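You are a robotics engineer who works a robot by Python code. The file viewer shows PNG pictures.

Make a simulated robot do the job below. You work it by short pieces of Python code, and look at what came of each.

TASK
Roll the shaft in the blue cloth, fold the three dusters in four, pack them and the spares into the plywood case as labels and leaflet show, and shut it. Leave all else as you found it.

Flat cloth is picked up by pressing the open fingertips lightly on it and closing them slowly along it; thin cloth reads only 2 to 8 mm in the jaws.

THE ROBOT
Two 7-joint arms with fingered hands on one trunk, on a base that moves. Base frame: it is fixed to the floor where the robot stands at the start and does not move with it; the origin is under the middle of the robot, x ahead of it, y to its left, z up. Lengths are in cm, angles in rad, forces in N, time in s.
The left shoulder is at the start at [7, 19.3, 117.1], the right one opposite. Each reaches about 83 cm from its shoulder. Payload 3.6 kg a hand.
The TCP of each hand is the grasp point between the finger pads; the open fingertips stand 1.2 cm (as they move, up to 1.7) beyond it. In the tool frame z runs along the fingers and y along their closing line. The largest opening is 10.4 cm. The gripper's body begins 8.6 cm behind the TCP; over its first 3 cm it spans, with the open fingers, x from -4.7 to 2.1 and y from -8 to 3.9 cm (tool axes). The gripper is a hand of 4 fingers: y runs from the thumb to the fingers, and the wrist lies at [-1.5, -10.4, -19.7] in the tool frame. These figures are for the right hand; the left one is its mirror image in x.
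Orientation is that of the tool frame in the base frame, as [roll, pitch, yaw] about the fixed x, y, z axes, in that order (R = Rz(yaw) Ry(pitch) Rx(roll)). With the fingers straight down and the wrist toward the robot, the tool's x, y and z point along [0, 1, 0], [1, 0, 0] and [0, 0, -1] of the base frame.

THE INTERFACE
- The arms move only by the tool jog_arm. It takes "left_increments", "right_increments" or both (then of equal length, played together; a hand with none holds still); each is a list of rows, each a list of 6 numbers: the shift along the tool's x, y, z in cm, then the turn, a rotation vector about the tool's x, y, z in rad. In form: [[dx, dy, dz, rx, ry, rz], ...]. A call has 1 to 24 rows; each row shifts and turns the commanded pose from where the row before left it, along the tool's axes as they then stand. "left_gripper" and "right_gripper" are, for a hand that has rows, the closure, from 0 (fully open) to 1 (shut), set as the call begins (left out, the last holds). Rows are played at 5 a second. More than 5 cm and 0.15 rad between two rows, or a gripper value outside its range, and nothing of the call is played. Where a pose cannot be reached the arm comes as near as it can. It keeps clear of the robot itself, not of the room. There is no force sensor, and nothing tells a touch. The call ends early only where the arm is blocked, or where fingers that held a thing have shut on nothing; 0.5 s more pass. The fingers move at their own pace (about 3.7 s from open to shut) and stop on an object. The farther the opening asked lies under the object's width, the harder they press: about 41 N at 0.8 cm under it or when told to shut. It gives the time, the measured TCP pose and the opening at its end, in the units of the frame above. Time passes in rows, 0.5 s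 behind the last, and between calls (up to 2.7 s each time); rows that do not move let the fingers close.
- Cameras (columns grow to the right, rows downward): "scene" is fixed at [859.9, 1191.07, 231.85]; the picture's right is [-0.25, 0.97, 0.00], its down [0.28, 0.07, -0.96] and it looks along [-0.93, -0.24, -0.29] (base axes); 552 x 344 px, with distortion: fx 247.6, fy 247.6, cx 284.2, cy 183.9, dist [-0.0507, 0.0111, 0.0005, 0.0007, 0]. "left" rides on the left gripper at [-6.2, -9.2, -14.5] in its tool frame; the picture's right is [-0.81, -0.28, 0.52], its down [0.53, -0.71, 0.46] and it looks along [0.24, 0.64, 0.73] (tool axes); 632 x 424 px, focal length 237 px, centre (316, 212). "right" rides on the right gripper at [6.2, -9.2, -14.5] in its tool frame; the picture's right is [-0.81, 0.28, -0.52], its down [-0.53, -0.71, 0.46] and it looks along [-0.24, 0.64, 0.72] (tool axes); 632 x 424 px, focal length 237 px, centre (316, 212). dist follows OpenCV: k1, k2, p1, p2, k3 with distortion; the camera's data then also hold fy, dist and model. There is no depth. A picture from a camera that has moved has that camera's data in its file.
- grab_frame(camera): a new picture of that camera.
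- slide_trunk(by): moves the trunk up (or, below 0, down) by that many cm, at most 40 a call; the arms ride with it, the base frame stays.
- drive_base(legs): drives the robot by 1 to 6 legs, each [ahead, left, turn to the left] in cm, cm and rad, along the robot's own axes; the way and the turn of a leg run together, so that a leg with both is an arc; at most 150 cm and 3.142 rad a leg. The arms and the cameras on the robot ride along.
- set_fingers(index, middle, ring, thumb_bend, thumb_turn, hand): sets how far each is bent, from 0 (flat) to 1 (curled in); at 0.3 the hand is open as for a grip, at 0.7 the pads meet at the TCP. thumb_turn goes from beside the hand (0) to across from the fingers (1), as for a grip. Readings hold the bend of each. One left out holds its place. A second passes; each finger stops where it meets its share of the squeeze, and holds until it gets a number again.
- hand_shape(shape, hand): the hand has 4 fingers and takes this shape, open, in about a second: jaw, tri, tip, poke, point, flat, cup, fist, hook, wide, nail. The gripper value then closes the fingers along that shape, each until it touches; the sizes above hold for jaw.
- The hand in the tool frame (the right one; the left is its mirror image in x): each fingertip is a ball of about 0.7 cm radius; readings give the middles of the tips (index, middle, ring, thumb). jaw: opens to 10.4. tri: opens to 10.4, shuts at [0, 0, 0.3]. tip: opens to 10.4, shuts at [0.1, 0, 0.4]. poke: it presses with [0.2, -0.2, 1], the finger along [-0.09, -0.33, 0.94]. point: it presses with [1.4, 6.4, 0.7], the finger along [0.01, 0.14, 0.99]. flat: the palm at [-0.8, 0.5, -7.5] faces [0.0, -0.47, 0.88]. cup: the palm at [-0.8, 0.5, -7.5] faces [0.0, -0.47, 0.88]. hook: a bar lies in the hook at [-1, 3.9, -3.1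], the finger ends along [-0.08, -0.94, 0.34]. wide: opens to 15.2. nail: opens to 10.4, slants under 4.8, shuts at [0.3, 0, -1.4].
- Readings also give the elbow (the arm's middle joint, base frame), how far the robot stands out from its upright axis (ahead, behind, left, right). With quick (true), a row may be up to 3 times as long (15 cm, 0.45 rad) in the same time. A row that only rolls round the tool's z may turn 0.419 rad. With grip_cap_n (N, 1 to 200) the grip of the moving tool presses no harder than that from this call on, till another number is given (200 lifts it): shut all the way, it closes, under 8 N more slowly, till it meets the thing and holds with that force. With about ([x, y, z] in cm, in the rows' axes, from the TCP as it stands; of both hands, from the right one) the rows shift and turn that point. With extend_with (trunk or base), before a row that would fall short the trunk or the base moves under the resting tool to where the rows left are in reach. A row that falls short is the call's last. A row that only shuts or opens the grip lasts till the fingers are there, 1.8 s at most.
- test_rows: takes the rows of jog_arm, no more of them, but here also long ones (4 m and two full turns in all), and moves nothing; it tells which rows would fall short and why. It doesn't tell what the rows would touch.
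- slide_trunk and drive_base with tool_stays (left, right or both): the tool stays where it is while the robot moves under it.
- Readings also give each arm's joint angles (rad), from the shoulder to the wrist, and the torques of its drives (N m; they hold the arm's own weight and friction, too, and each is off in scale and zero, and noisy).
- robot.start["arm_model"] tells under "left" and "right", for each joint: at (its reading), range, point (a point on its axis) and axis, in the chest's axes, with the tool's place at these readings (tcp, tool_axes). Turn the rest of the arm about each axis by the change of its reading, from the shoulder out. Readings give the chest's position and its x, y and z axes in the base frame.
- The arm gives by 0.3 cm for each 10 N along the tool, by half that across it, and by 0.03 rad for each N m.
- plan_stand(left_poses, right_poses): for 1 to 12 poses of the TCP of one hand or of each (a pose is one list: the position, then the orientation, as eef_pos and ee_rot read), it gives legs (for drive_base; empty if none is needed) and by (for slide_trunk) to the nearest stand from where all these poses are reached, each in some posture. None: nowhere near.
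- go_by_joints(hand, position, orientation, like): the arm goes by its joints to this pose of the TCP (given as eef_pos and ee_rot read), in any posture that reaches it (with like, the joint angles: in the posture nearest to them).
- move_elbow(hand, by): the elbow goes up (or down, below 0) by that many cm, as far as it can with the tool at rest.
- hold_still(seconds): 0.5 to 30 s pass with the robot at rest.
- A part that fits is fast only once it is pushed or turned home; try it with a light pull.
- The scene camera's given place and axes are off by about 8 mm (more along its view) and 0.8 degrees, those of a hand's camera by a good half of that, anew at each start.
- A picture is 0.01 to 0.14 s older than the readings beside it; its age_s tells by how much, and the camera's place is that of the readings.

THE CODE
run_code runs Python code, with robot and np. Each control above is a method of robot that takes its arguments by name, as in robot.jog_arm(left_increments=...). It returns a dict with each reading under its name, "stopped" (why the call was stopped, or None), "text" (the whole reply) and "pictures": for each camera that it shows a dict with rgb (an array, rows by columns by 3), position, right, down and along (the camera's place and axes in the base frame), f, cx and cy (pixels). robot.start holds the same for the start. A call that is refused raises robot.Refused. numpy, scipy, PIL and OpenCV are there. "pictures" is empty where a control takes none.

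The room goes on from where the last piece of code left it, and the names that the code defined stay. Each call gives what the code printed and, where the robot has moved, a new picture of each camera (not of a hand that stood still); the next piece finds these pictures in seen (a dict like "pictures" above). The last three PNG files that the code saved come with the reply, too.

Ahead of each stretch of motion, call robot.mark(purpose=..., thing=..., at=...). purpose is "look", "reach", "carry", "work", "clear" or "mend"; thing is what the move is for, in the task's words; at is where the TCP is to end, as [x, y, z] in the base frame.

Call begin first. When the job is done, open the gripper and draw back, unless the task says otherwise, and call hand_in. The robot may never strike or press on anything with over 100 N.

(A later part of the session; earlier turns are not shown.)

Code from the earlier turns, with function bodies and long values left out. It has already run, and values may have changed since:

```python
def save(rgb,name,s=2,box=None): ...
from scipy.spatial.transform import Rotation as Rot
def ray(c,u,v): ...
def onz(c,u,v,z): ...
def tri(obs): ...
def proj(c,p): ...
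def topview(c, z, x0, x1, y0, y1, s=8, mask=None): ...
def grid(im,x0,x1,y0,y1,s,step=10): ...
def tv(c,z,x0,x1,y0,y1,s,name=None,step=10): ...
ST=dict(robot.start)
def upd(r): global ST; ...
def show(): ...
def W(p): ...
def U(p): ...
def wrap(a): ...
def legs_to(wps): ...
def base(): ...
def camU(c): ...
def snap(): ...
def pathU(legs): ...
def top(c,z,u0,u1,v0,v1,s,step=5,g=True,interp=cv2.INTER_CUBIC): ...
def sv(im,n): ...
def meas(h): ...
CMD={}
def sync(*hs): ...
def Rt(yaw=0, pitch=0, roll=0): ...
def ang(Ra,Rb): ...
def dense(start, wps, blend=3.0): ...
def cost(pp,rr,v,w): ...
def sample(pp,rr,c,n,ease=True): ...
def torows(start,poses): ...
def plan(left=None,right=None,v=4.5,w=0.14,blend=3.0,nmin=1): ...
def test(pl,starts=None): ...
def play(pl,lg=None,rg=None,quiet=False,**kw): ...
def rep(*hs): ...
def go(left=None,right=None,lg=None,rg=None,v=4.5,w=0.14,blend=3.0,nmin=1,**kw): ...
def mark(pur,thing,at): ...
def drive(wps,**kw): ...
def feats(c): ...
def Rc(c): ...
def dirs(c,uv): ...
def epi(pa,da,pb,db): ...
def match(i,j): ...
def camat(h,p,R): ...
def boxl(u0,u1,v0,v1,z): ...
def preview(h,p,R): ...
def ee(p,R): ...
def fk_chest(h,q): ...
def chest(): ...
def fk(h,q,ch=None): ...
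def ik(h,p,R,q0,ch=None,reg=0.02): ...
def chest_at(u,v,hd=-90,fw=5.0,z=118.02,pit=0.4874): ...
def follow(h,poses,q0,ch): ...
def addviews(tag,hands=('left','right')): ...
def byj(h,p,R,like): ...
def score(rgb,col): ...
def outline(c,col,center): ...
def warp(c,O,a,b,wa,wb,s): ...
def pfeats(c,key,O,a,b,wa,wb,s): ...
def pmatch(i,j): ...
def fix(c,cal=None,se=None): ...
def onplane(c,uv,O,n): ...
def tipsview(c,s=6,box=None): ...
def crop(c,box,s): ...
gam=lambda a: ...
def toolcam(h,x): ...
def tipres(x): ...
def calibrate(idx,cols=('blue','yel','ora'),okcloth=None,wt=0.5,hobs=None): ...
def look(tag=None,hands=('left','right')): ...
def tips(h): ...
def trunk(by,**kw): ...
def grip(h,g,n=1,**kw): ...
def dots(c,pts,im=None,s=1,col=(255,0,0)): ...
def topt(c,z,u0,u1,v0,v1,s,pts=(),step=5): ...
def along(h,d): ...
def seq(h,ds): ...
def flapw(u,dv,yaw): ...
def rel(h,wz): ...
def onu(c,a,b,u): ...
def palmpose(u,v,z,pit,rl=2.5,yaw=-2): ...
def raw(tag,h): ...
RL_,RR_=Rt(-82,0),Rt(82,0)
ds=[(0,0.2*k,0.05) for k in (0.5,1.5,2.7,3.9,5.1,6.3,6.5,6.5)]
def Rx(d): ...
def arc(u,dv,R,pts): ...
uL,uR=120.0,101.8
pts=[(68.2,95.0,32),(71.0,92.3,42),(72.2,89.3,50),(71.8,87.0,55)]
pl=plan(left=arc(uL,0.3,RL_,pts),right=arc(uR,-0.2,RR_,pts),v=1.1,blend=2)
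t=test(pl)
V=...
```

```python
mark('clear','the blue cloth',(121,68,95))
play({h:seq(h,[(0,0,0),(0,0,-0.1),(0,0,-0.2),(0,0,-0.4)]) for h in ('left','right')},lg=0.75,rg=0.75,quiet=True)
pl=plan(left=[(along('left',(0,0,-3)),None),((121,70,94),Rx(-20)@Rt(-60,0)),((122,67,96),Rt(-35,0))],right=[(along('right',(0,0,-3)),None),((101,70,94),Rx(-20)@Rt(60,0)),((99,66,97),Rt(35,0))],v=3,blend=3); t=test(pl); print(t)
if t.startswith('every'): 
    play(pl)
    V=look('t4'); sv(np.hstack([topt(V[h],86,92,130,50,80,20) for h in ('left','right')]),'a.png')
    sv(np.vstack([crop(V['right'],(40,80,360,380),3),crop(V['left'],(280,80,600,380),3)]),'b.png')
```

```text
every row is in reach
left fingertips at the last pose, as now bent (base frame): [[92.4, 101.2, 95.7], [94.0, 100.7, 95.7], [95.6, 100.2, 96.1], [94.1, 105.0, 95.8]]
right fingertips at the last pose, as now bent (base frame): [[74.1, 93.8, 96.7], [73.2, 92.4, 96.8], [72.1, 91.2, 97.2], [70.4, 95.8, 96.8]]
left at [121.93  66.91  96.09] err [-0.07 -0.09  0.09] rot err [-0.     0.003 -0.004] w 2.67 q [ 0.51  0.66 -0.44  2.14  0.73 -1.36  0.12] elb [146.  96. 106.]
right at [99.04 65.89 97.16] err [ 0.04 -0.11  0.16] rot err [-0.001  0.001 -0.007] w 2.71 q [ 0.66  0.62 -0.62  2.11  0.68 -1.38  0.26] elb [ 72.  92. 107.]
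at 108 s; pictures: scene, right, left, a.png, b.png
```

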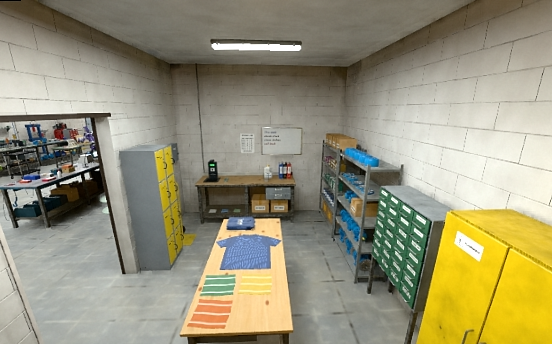

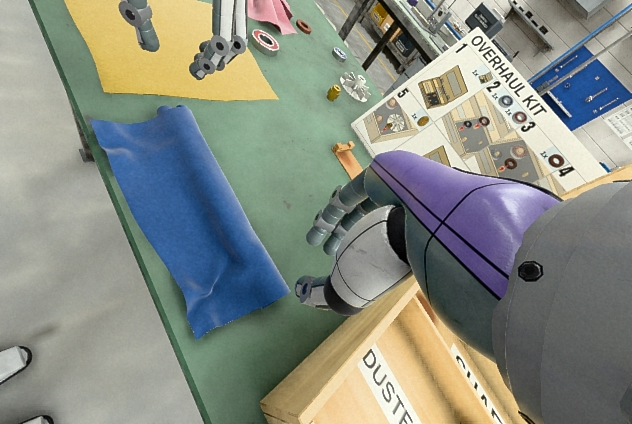

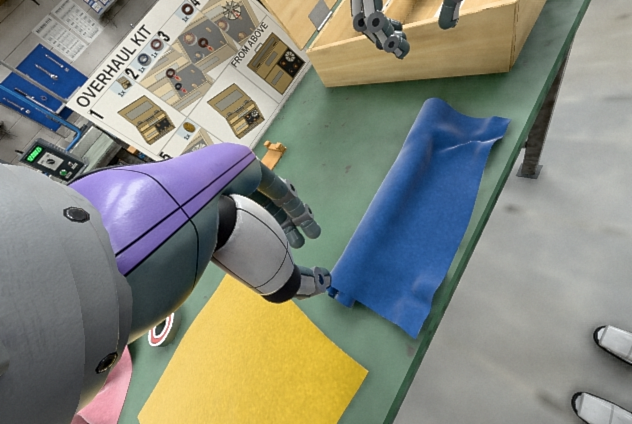

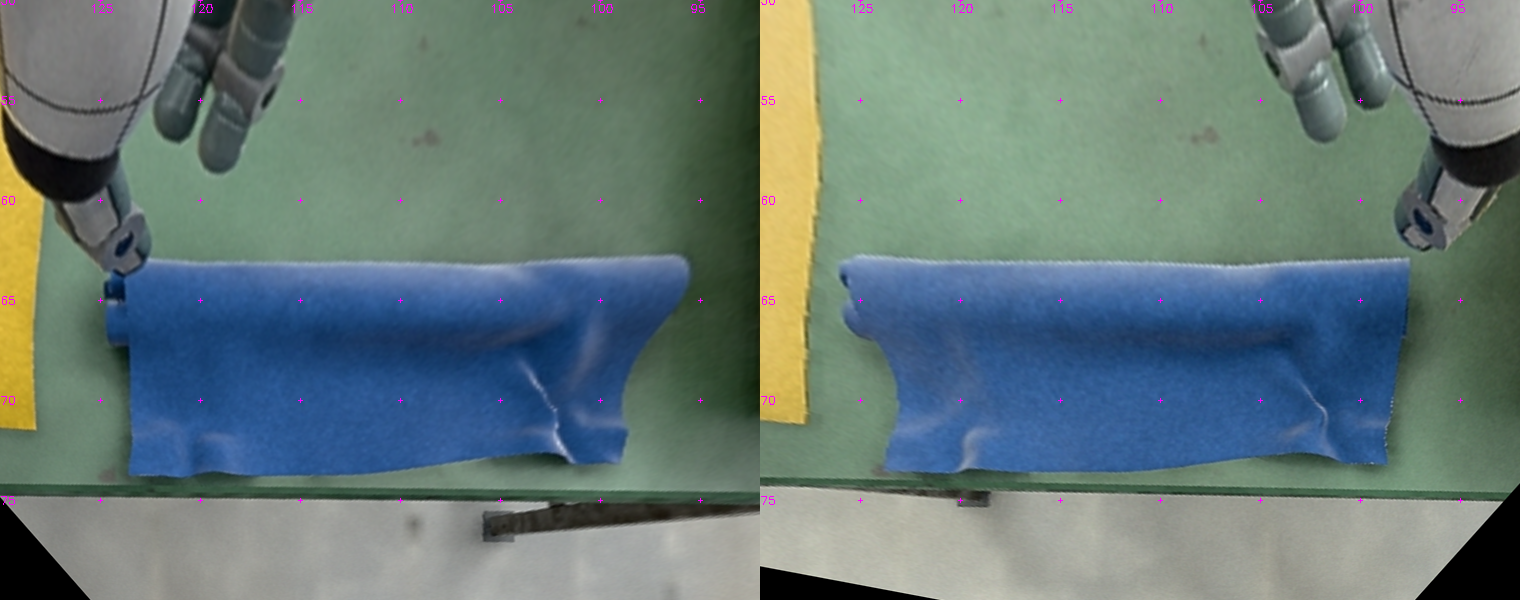

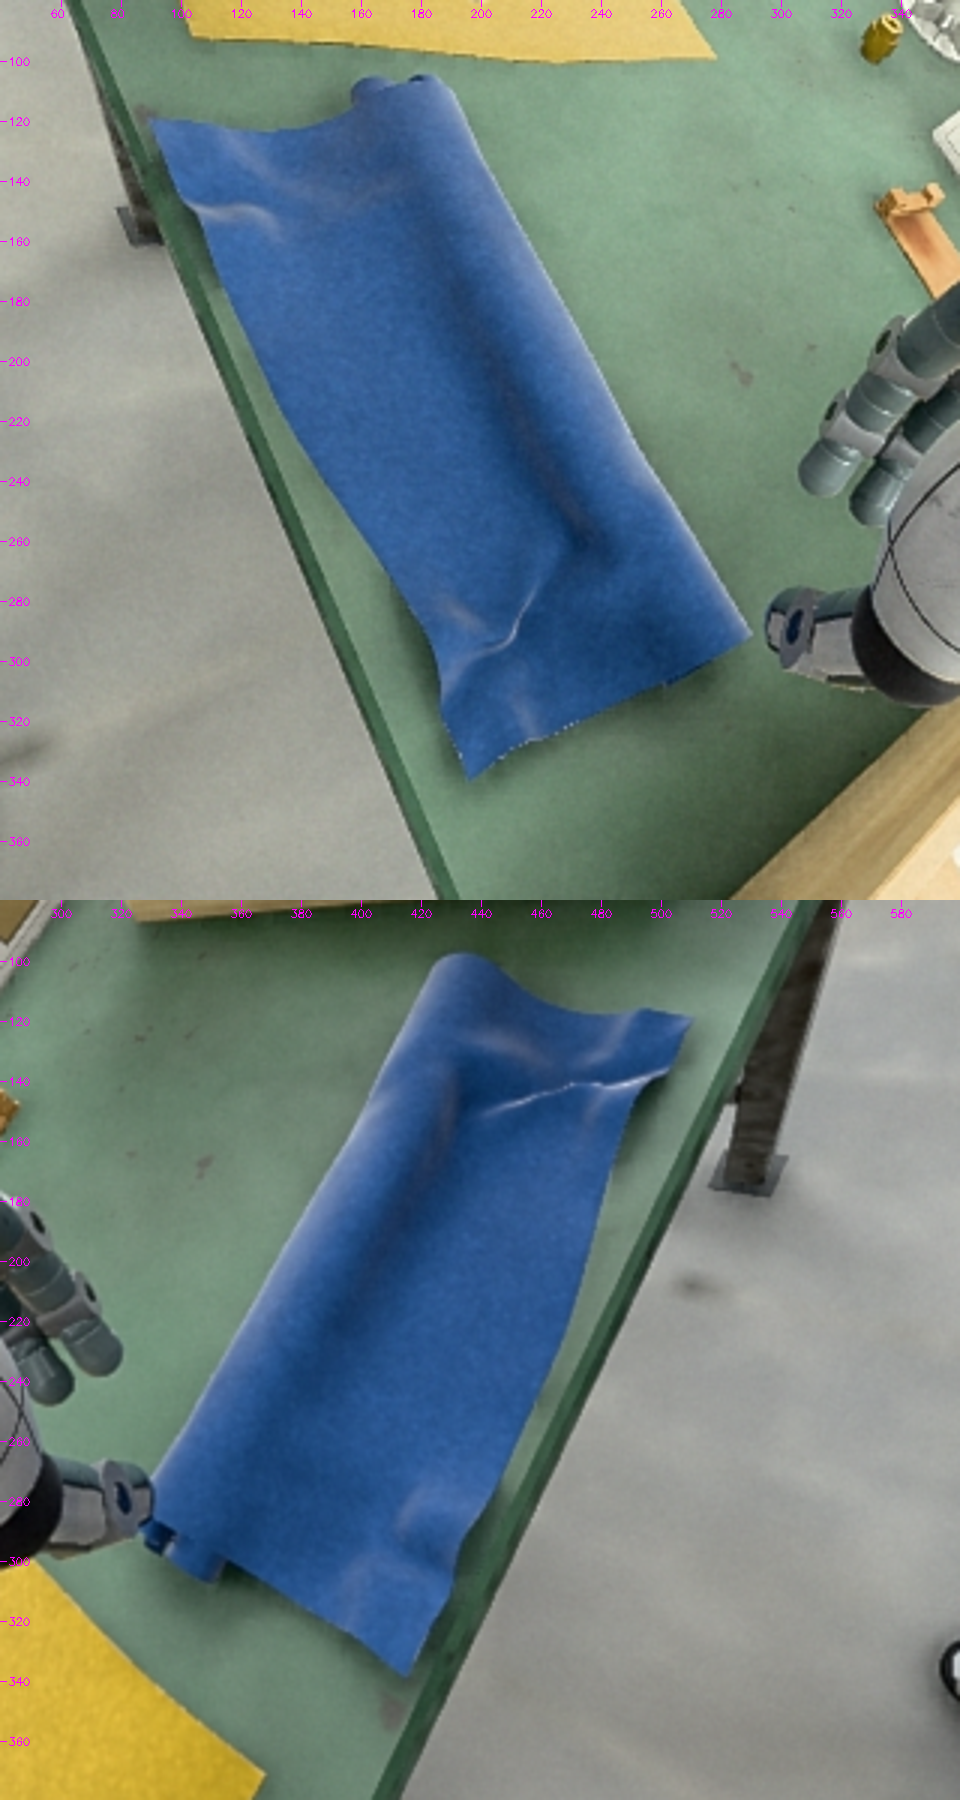

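```python
mark('reach','the shaft in the blue cloth',(110.6,65.1,86.25))
R=Rt(0,0)
pl=plan(left=[((111.5,65.3,92),R),((110.6,65.1,90),R),((110.6,65.1,86.2),R)],right=[((93,62,98),Rt(52,12))],v=2.2,blend=2); t=test(pl); print(t)
if t.startswith('every'):
    play(pl,lg=0.48); print(tips('left').round(2))
    grip('left',1.0,grip_cap_n=35)
    V=look('g2'); sv(np.vstack([crop(V['right'],(40,80,360,380),3),crop(V['left'],(140,120,520,420),960/380)]),'b.png')
```

```text
every row is in reach
left fingertips at the last pose, as now bent (base frame): [[83.4, 95.4, 85.9], [85.0, 95.9, 85.9], [86.7, 96.4, 86.3], [82.7, 99.5, 86.0]]
right fingertips at the last pose, as now bent (base frame): [[69.9, 88.7, 98.2], [69.3, 87.1, 98.2], [68.7, 85.6, 98.6], [65.8, 89.5, 97.5]]
left at [110.54  65.    86.22] err [-0.06 -0.1   0.02] rot err [ 0.    -0.    -0.002] w 5.34 q [ 0.51  0.22 -0.78  1.82 -0.1  -1.42  0.82] elb [133.  95. 100.]
right at [92.95 61.87 98.2 ] err [-0.05 -0.13  0.2 ] rot err [-0.007  0.005 -0.003] w 2.71 q [ 0.62  0.81 -0.47  1.89  1.22 -1.01 -0.38] elb [ 68.  95. 110.]
[[109.92  61.58  85.82]
 [111.64  61.64  85.75]
 [113.32  61.61  86.24]
 [110.6   68.48  85.86]]
left at [110.55  65.05  86.26] err [-0.05 -0.05  0.06] rot err [-0.002  0.002 -0.004] w 0.93 q [ 0.51  0.23 -0.78  1.82 -0.1  -1.42  0.82] elb [133.  95. 100.]
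[[-0.58, 1.18, 0.44], [1.33, 0.84, 0.4], [2.7, 0.57, 0.01], [-0.59, -2.76, 0.33]] [0.65, 0.69, 0.71, 0.55, 0.98]
at 114 s; pictures: scene, right, left, b.png
```

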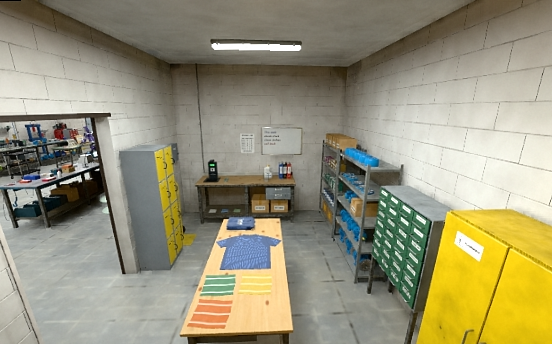

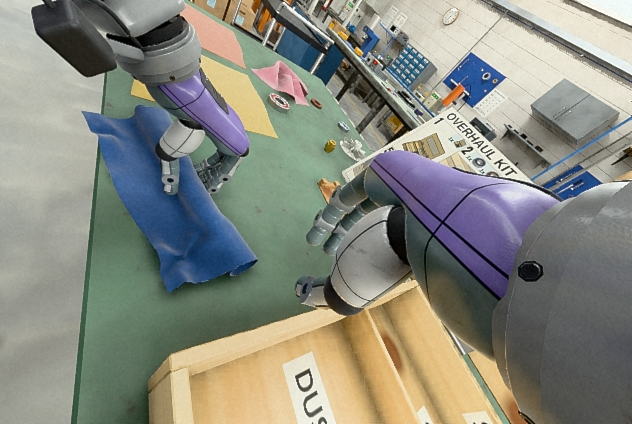

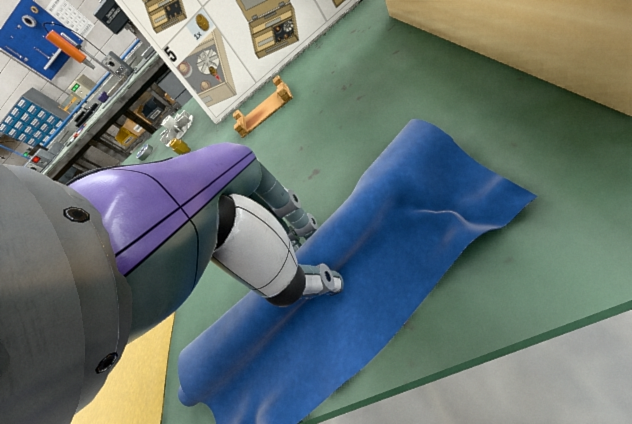

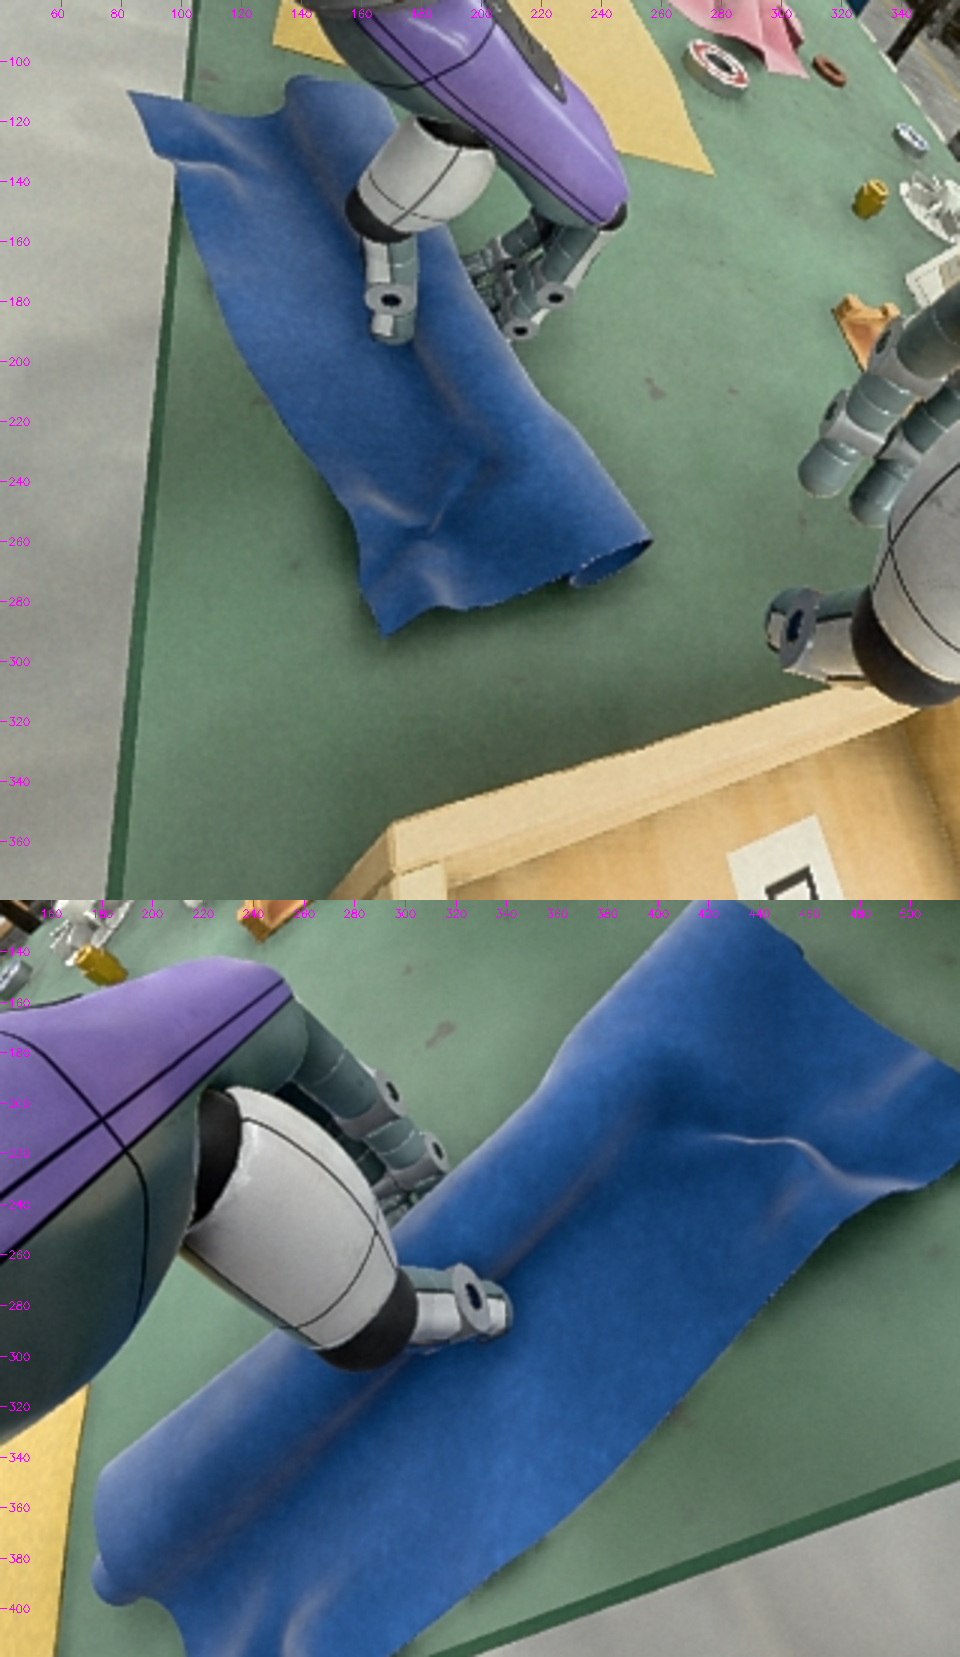

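```python
mark('work','the shaft in the blue cloth',(110.6,62,88.5))
go(left=[((110.6,64.7,87.3),Rt(-2,0)),((110.6,62,88.6),Rt(-8,0))],v=0.6,w=0.04,blend=0.6); print(ST['left_fingertips'],ST['left_bend'],ST['left_joint torques'])
V=look('g3'); sv(np.vstack([crop(V['right'],(40,80,360,380),3),crop(V['left'],(140,120,520,420),960/380)]),'b.png')
```

```text
left at [110.54  61.85  88.69] err [-0.06 -0.15  0.09] rot err [-0.003  0.002  0.   ] w 0.0 q [ 0.61  0.24 -0.75  1.78  0.06 -1.38  0.66] elb [133.  92. 102.]
[[-0.6, 1.14, 0.61], [1.04, 0.54, 0.65], [2.63, 0.13, -0.23], [-0.75, -2.75, 0.39]] [0.62, 0.67, 0.72, 0.58, 0.97] [13.83, -3.17, 4.83, 7.61, -0.74, 1.1, 0.11]
at 116 s; pictures: scene, left, b.png
```

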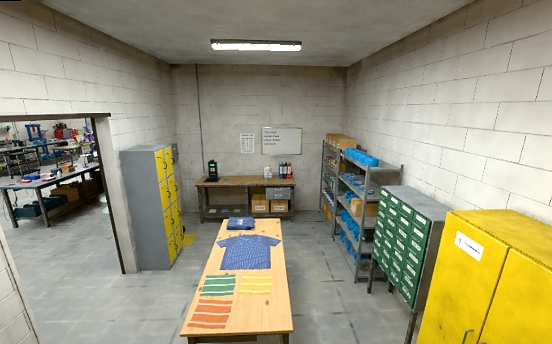

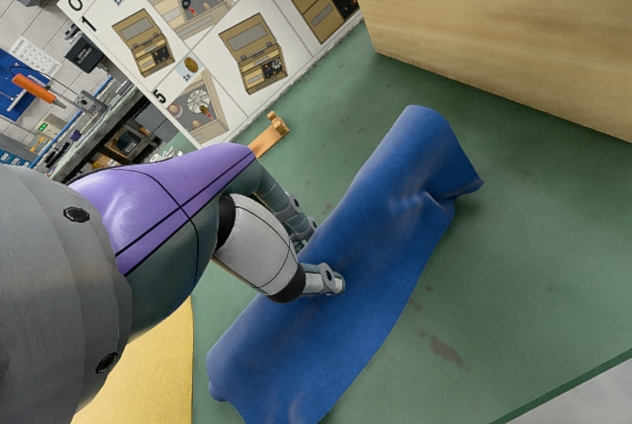

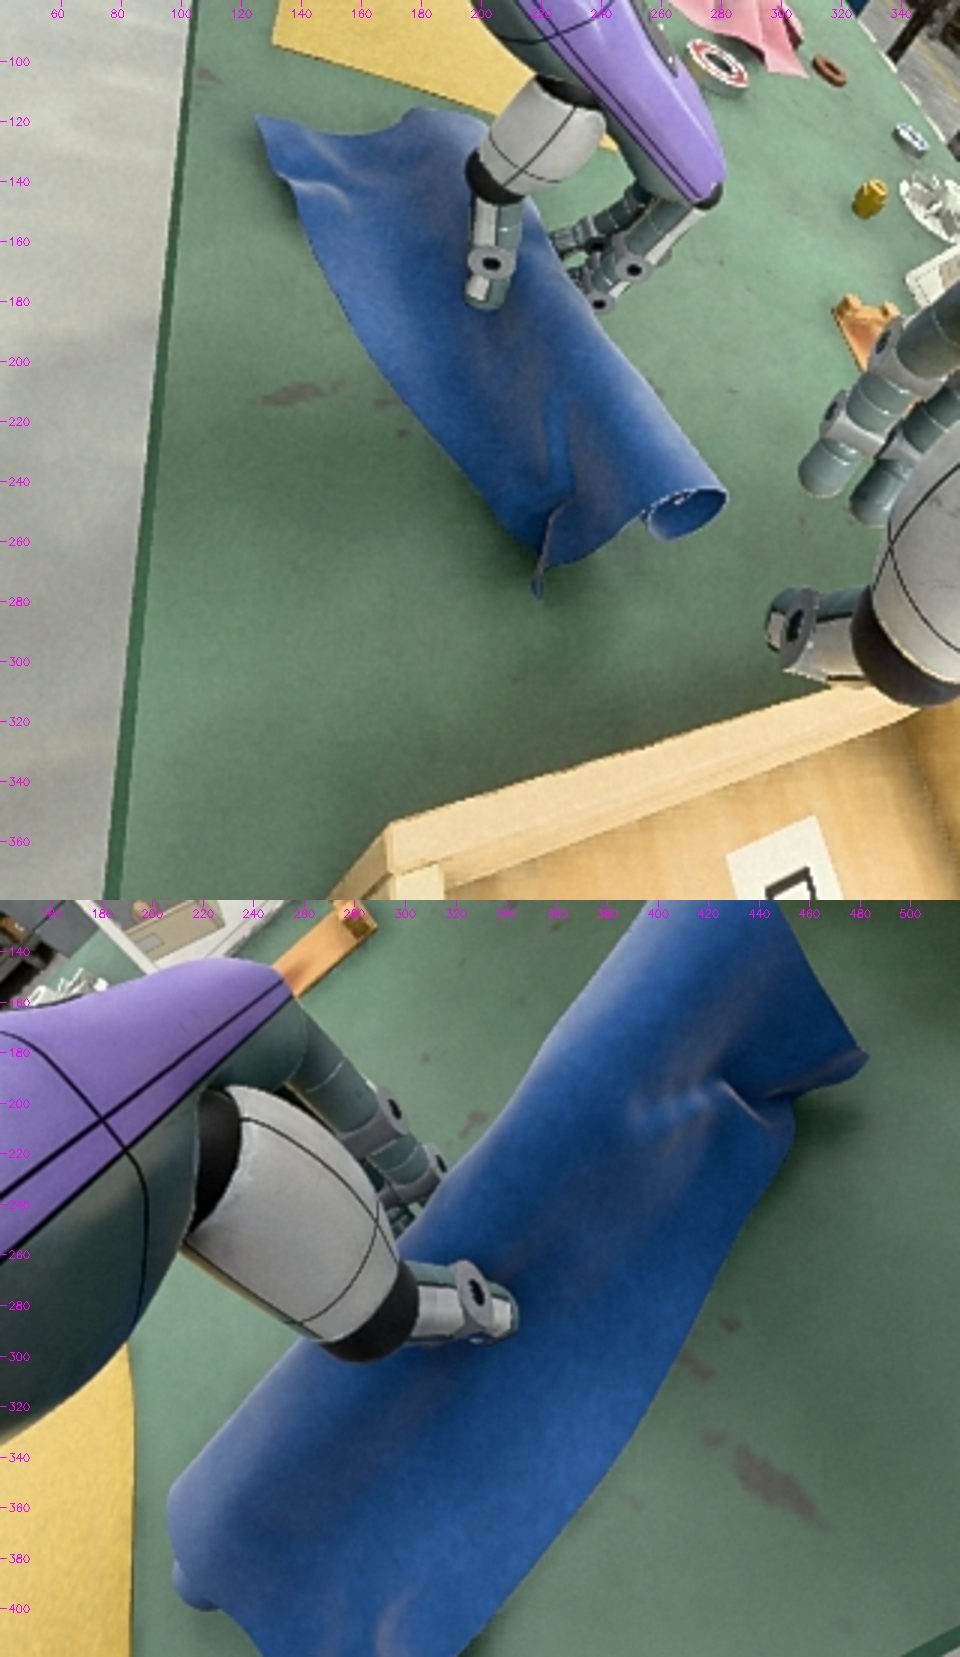

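```python
mark('work','the shaft in the blue cloth',(110.6,49,93.5))
pl=plan(left=[((110.6,56,92),Rt(-14,0)),((110.6,49,93.6),Rt(-17,0))],right=[((93,56,97),Rt(52,25))],v=1.4,w=0.06,blend=3); t=test(pl); print(t)
if t.startswith('every'):
    play(pl); print(ST['left_fingertips'],ST['left_bend'],ST['left_joint torques'])
    V=look('g4'); sv(np.vstack([crop(V['right'],(40,80,360,380),3),crop(V['left'],(140,80,520,420),960/380)]),'b.png')
```

```text
every row is in reach
left fingertips at the last pose, as now bent (base frame): [[88.0, 81.1, 93.1], [89.7, 81.7, 93.0], [91.3, 82.2, 93.9], [87.7, 85.0, 93.3]]
right fingertips at the last pose, as now bent (base frame): [[71.7, 83.1, 97.7], [71.2, 81.4, 97.7], [70.5, 80.0, 98.1], [68.0, 83.7, 96.1]]
left at [110.47  48.87  93.69] err [-0.13 -0.13  0.09] rot err [-0.003  0.004  0.002] w 0.0 q [ 0.98  0.14 -0.69  1.28  0.36 -1.21  0.34] elb [130.  83. 108.]
right at [92.9  55.86 97.18] err [-0.1  -0.14  0.18] rot err [-0.004  0.008 -0.   ] w 2.71 q [ 0.64  0.69 -0.41  1.62  1.45 -0.86 -0.77] elb [ 70.  94. 108.]
[[-0.6, 1.14, 0.61], [1.04, 0.54, 0.65], [2.63, 0.13, -0.23], [-0.75, -2.75, 0.39]] [0.62, 0.67, 0.72, 0.58, 0.97] [18.95, -1.84, 5.47, 7.71, -0.43, 1.28, 0.14]
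at 119 s; pictures: scene, right, left, b.png
```

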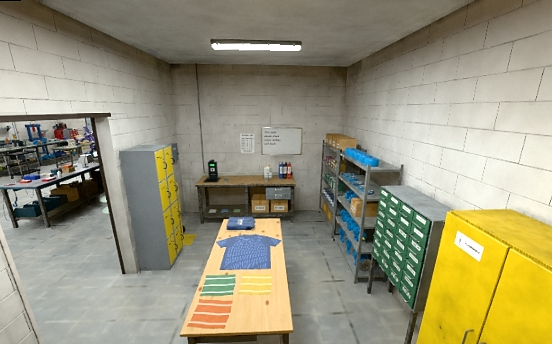

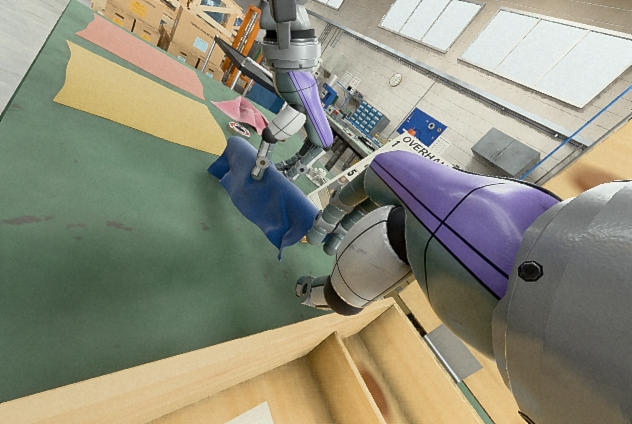

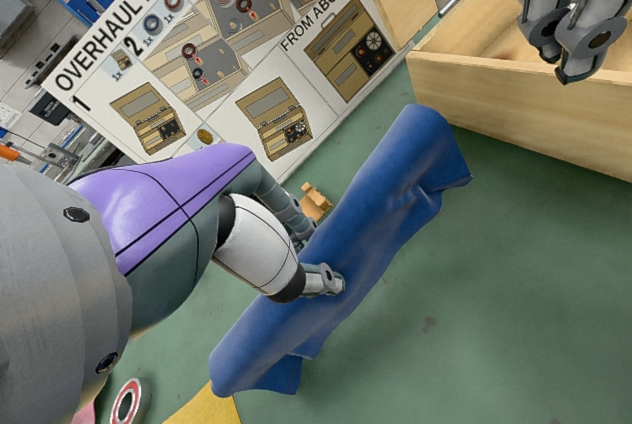

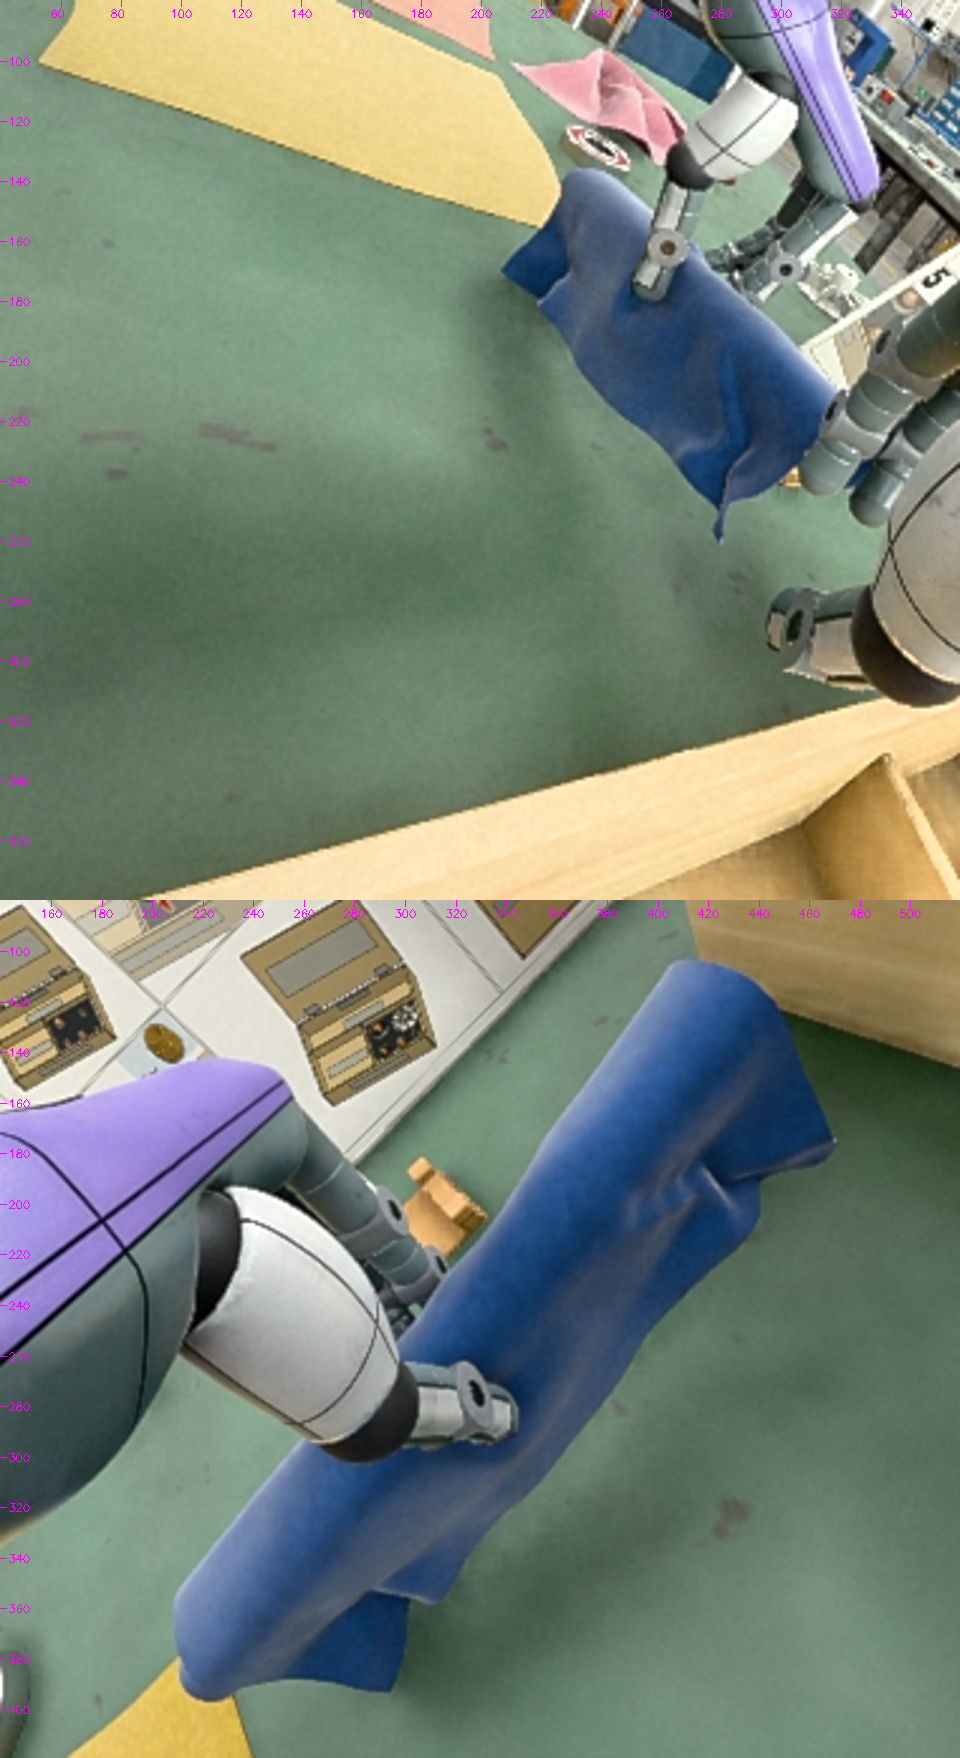

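```python
l,r_=V['left'],V['right']
print('hem R',tri([(l,470.5,175),(r_,279.5,260)]))
print('hem L',tri([(l,294,392.5),(r_,207,169.5)]))
print('hem L2',tri([(l,313,358),(r_,219,180)]))
print('hem R2',tri([(l,440,205),(r_,279,249)]))
print('endL',tri([(l,210,365),(r_,232,137)]))
for px in [(385,272),(365,300),(345,318)]:
    o,d=ray(l,*px); print([ (proj(r_,o+d*(z-o[2])/d[2])[0].round(0).tolist(),(o+d*(z-o[2])/d[2]).round(1).tolist()) for z in (87,88.5,90)])
```

```text
hem R (array([98.11, 52.18, 90.78]), [0.08, 0.08])
hem L (array([121.36,  52.8 ,  85.68]), [0.04, 0.04])
hem L2 (array([117.73,  52.05,  86.52]), [0.01, 0.01])
hem R2 (array([100.51,  51.17,  89.83]), [0.52, 0.52])
endL (array([123.68,  49.53,  92.02]), [0.97, 0.97])
[([244.0, 223.0], [107.6, 51.3, 87.0]), ([246.0, 215.0], [107.6, 51.9, 88.5]), ([247.0, 206.0], [107.5, 52.5, 90.0])]
[([235.0, 208.0], [110.6, 51.8, 87.0]), ([236.0, 201.0], [110.4, 52.4, 88.5]), ([238.0, 193.0], [110.1, 52.9, 90.0])]
[([231.0, 197.0], [113.0, 51.7, 87.0]), ([232.0, 191.0], [112.6, 52.3, 88.5]), ([234.0, 184.0], [112.2, 52.8, 90.0])]
at 119 s; pictures: none, as the robot has not moved
```

```python
def Ry(d): return Rot.from_euler('y',d,degrees=True).as_matrix()
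def Rz(d): return Rot.from_euler('z',d,degrees=True).as_matrix()
R0_=Ry(-11.5)@Rt(-18,0)
mark('work','the shaft in the blue cloth',(110.6,59,86.6))
wp=[((110.6,48,92.4),Rx(-18)@R0_),((110.6,50,90.0),Rx(-20)@R0_),((110.6,53.5,88.7),Rx(-16)@R0_),((110.6,57,87.6),Rx(-6)@R0_)]
pl=plan(left=wp,v=0.9,w=0.08,blend=1.5); t=test(pl); print(t)
if t.startswith('every'):
    play(pl); print(ST['left_fingertips'],ST['left_bend'],ST['left_joint torques']); print(tips('left').round(2))
    V=look('g5'); sv(np.vstack([crop(V['right'],(40,80,360,380),3),crop(V['left'],(140,80,520,420),960/380)]),'b.png')
```

```text
every row is in reach
left fingertips at the last pose, as now bent (base frame): [[85.5, 88.8, 87.0], [87.2, 89.2, 87.2], [88.6, 89.8, 88.5], [85.2, 92.6, 87.0]]
left at [110.51  56.87  87.61] err [-0.09 -0.13  0.01] rot err [-0.     0.001  0.001] w 0.0 q [ 0.74  0.2  -0.84  1.56  0.   -1.28  0.49] elb [132.  89. 103.]
[[-0.66, 1.04, 0.66], [1.03, 0.68, 0.68], [2.68, -0.03, -0.15], [-0.75, -2.75, 0.39]] [0.62, 0.67, 0.72, 0.58, 0.97] [15.01, -3.26, 5.32, 7.82, -1.15, 0.87, 0.08]
[[109.71  56.    86.86]
 [111.4   55.86  87.2 ]
 [112.98  56.15  88.35]
 [110.72  59.67  86.96]]
at 123 s; pictures: scene, left, b.png
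```

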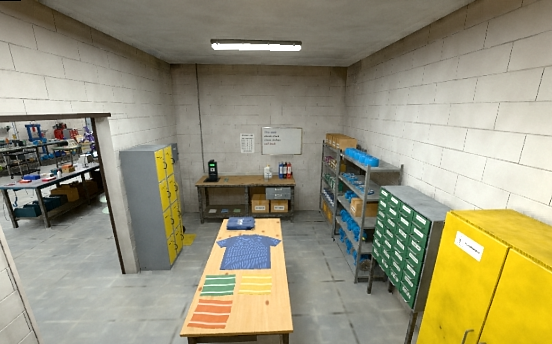

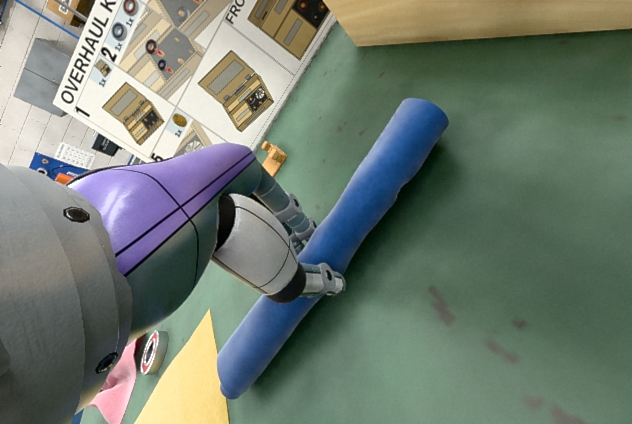

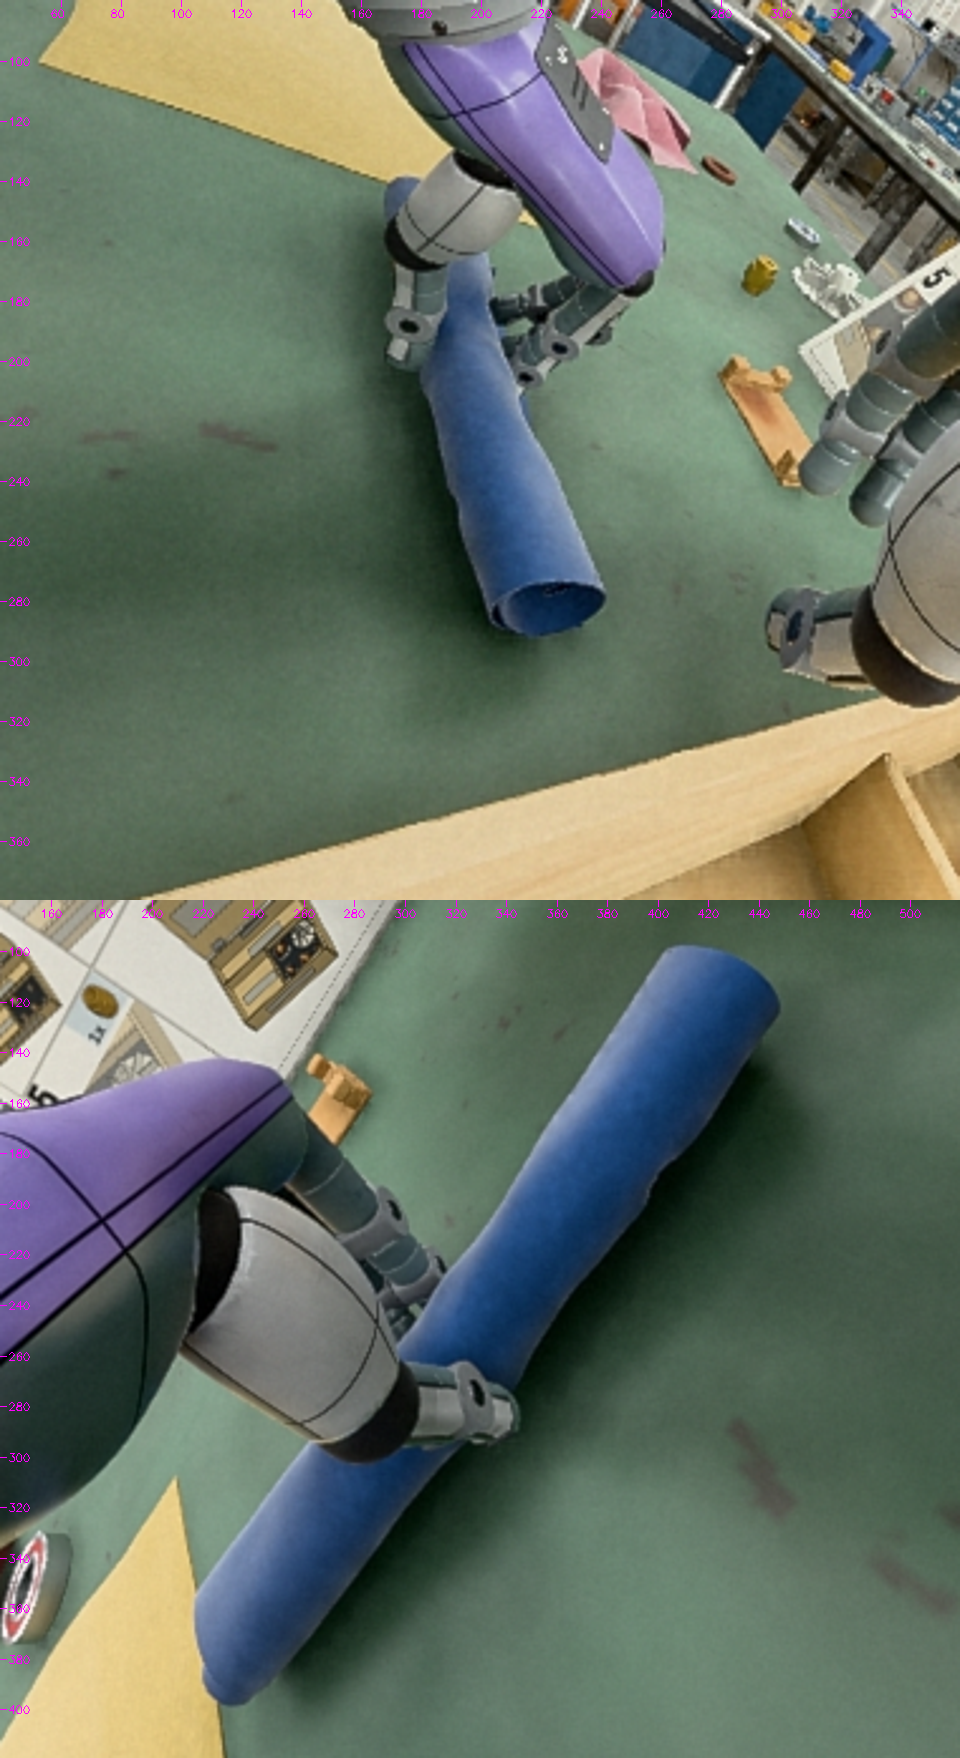

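```python
mark('work','the shaft in the blue cloth',(110.6,58.5,86.65))
go(left=[((110.6,58.3,87.0),Rx(2)@Ry(1)@R0_),((110.6,58.5,86.6),Rx(6)@Ry(1.5)@R0_)],v=0.4,w=0.05,blend=0.5); print(ST['left_joint torques'],tips('left').round(2))
mark('clear','the shaft in the blue cloth',(112,58.5,94))
grip('left',0.5)
V=look('g6'); sv(np.vstack([crop(V['right'],(40,80,360,380),3),crop(V['left'],(140,80,520,420),960/380)]),'b.png')
```

```text
left at [110.54  58.4   86.67] err [-0.06 -0.1   0.07] rot err [-0.002 -0.002 -0.007] w 0.0 q [ 0.79  0.16 -0.79  1.48  0.2  -1.38  0.4 ] elb [131.  87. 104.]
[15.2, -3.35, 4.84, 6.61, -0.34, 0.52, 0.07] [[109.76  57.62  85.88]
 [111.41  57.49  86.04]
 [113.02  57.53  87.18]
 [110.76  61.27  86.6 ]]
left at [110.51  58.37  86.82] err [-0.09 -0.13  0.22] rot err [-0.003  0.    -0.006] w 5.37 q [ 0.79  0.16 -0.79  1.48  0.2  -1.38  0.4 ] elb [131.  87. 104.]
[[-0.6, 3.69, 0.48], [1.11, 3.31, 0.4], [2.86, 3.25, -0.01], [0.02, -3.36, 0.32]] [0.47, 0.5, 0.5, 0.5, 1.0]
at 126 s; pictures: scene, left, b.png
```

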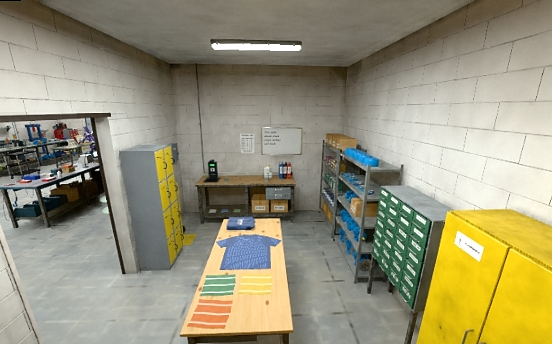

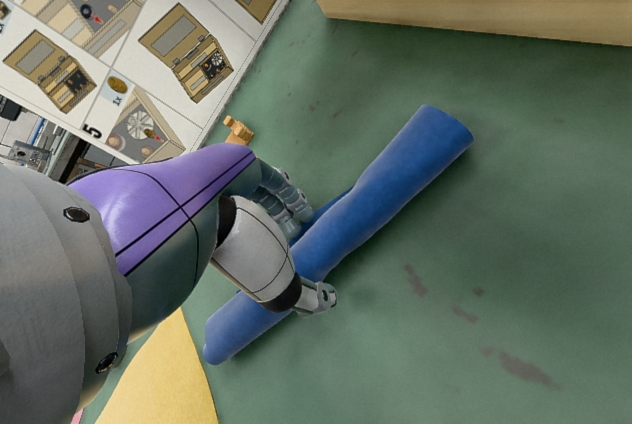

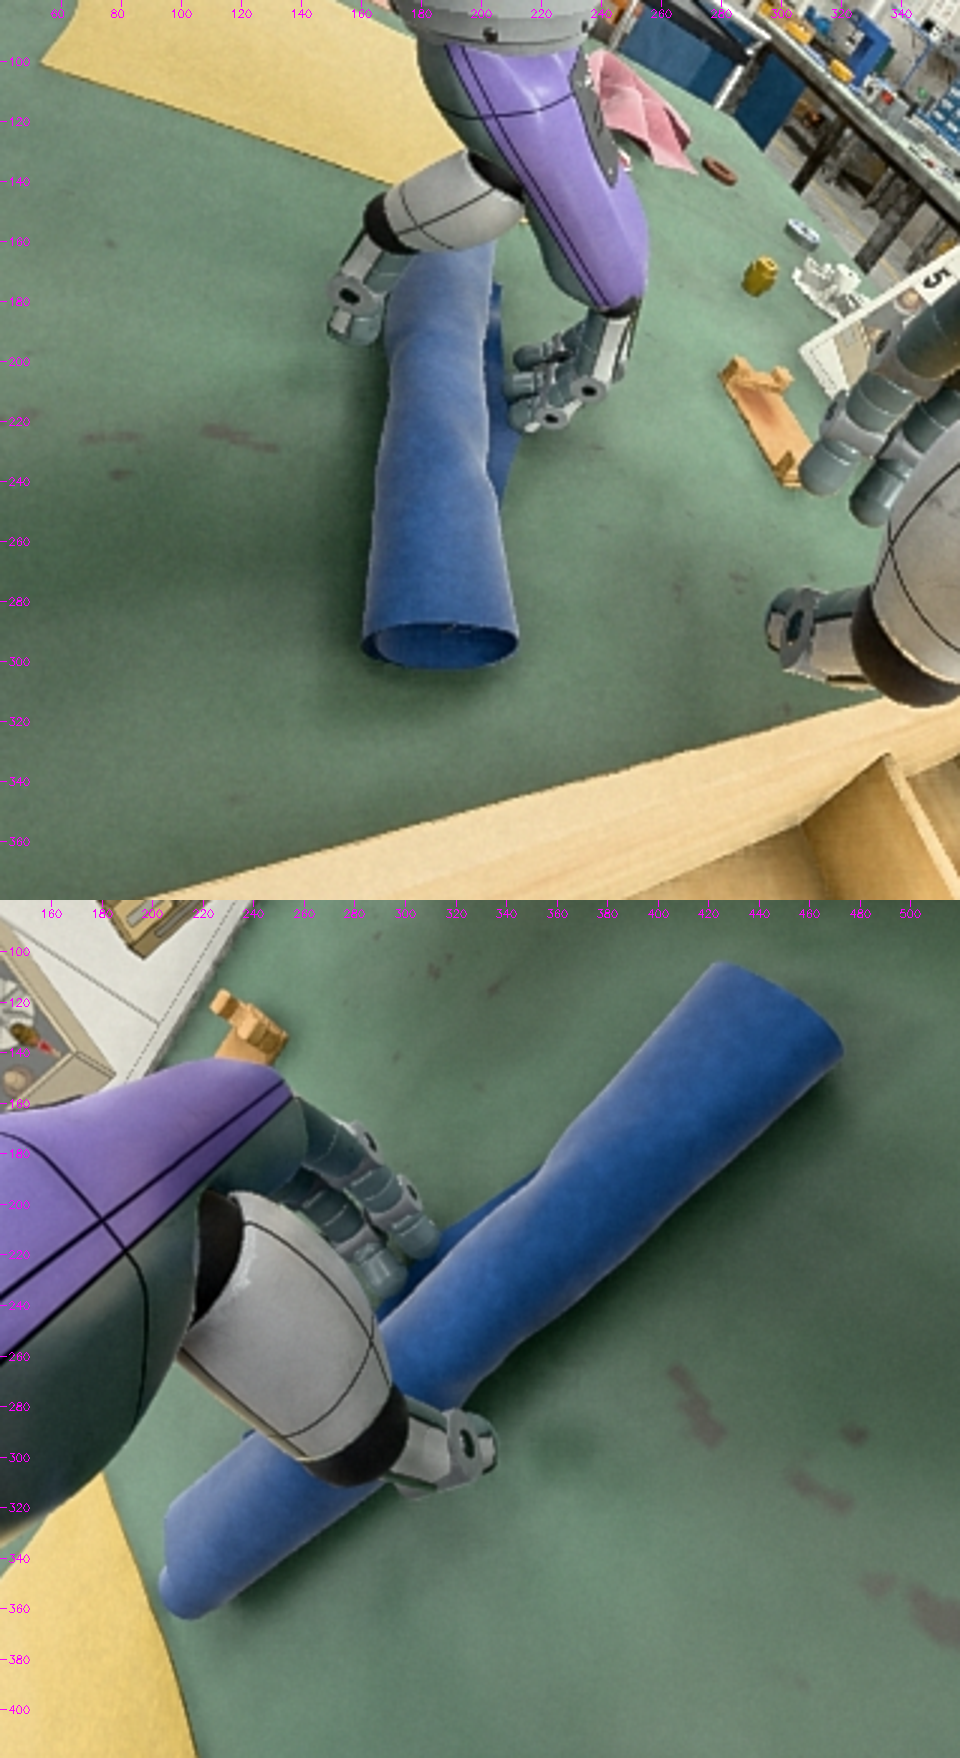

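```python
mark('clear','the shaft in the blue cloth',(119,59,99))
p,R=CMD['left']
pl=plan(left=[(p+[0,0,4.5],None),((119.5,59,100),Rt(-50,0))],right=[((97.5,59,100),Rt(50,0))],v=3.5,blend=3); t=test(pl); print(t)
play(pl,rg=0.72)
V=look('roll'); sv(np.hstack([topt(V[h],86.4,92,130,45,75,20) for h in ('left','right')]),'a.png')
mark('reach','the yellow duster',(152,55,96))
drive([(141.7,104,-90)]); trunk(-4); rep()
V=look('y0'); sv(np.hstack([topt(V[h],85.1,124,160,40,76,20) for h in ('left','right')]),'b.png')
```

```text
every row is in reach
left fingertips at the last pose, as now bent (base frame): [[91.3, 91.8, 99.7], [93.0, 91.2, 99.7], [94.4, 90.3, 100.1], [95.5, 97.5, 99.7]]
right fingertips at the last pose, as now bent (base frame): [[75.0, 87.3, 99.8], [74.4, 85.7, 99.8], [73.8, 84.2, 100.2], [71.0, 88.2, 99.9]]
left at [119.49  58.9  100.08] err [-0.01 -0.1   0.08] rot err [-0.003 -0.001  0.   ] w 5.14 q [ 0.85  0.53 -0.52  1.78  0.96 -1.41 -0.22] elb [142.  87. 108.]
right at [ 97.4   58.88 100.19] err [-0.1  -0.12  0.19] rot err [-0.002  0.004 -0.003] w 2.94 q [ 0.94  0.62 -0.66  1.77  1.04 -1.31 -0.16] elb [ 73.  87. 111.]
base [141.6 103.7 -90.3]
trunk [-47.4, 6.2] [141.7 101.  125.4]
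left at [152.62  54.56  96.16] err [0. 0. 0.] rot err [0. 0. 0.] w 5.14 q [ 0.96  0.6  -0.55  1.89  0.99 -1.4  -0.14] elb [177.  82. 105.]
right at [130.64  54.55  96.32] err [0. 0. 0.] rot err [0. 0. 0.] w 2.94 q [ 1.01  0.65 -0.62  1.89  1.02 -1.35 -0.11] elb [105.  81. 106.]
at 133 s; pictures: scene, right, left, a.png, b.png
```

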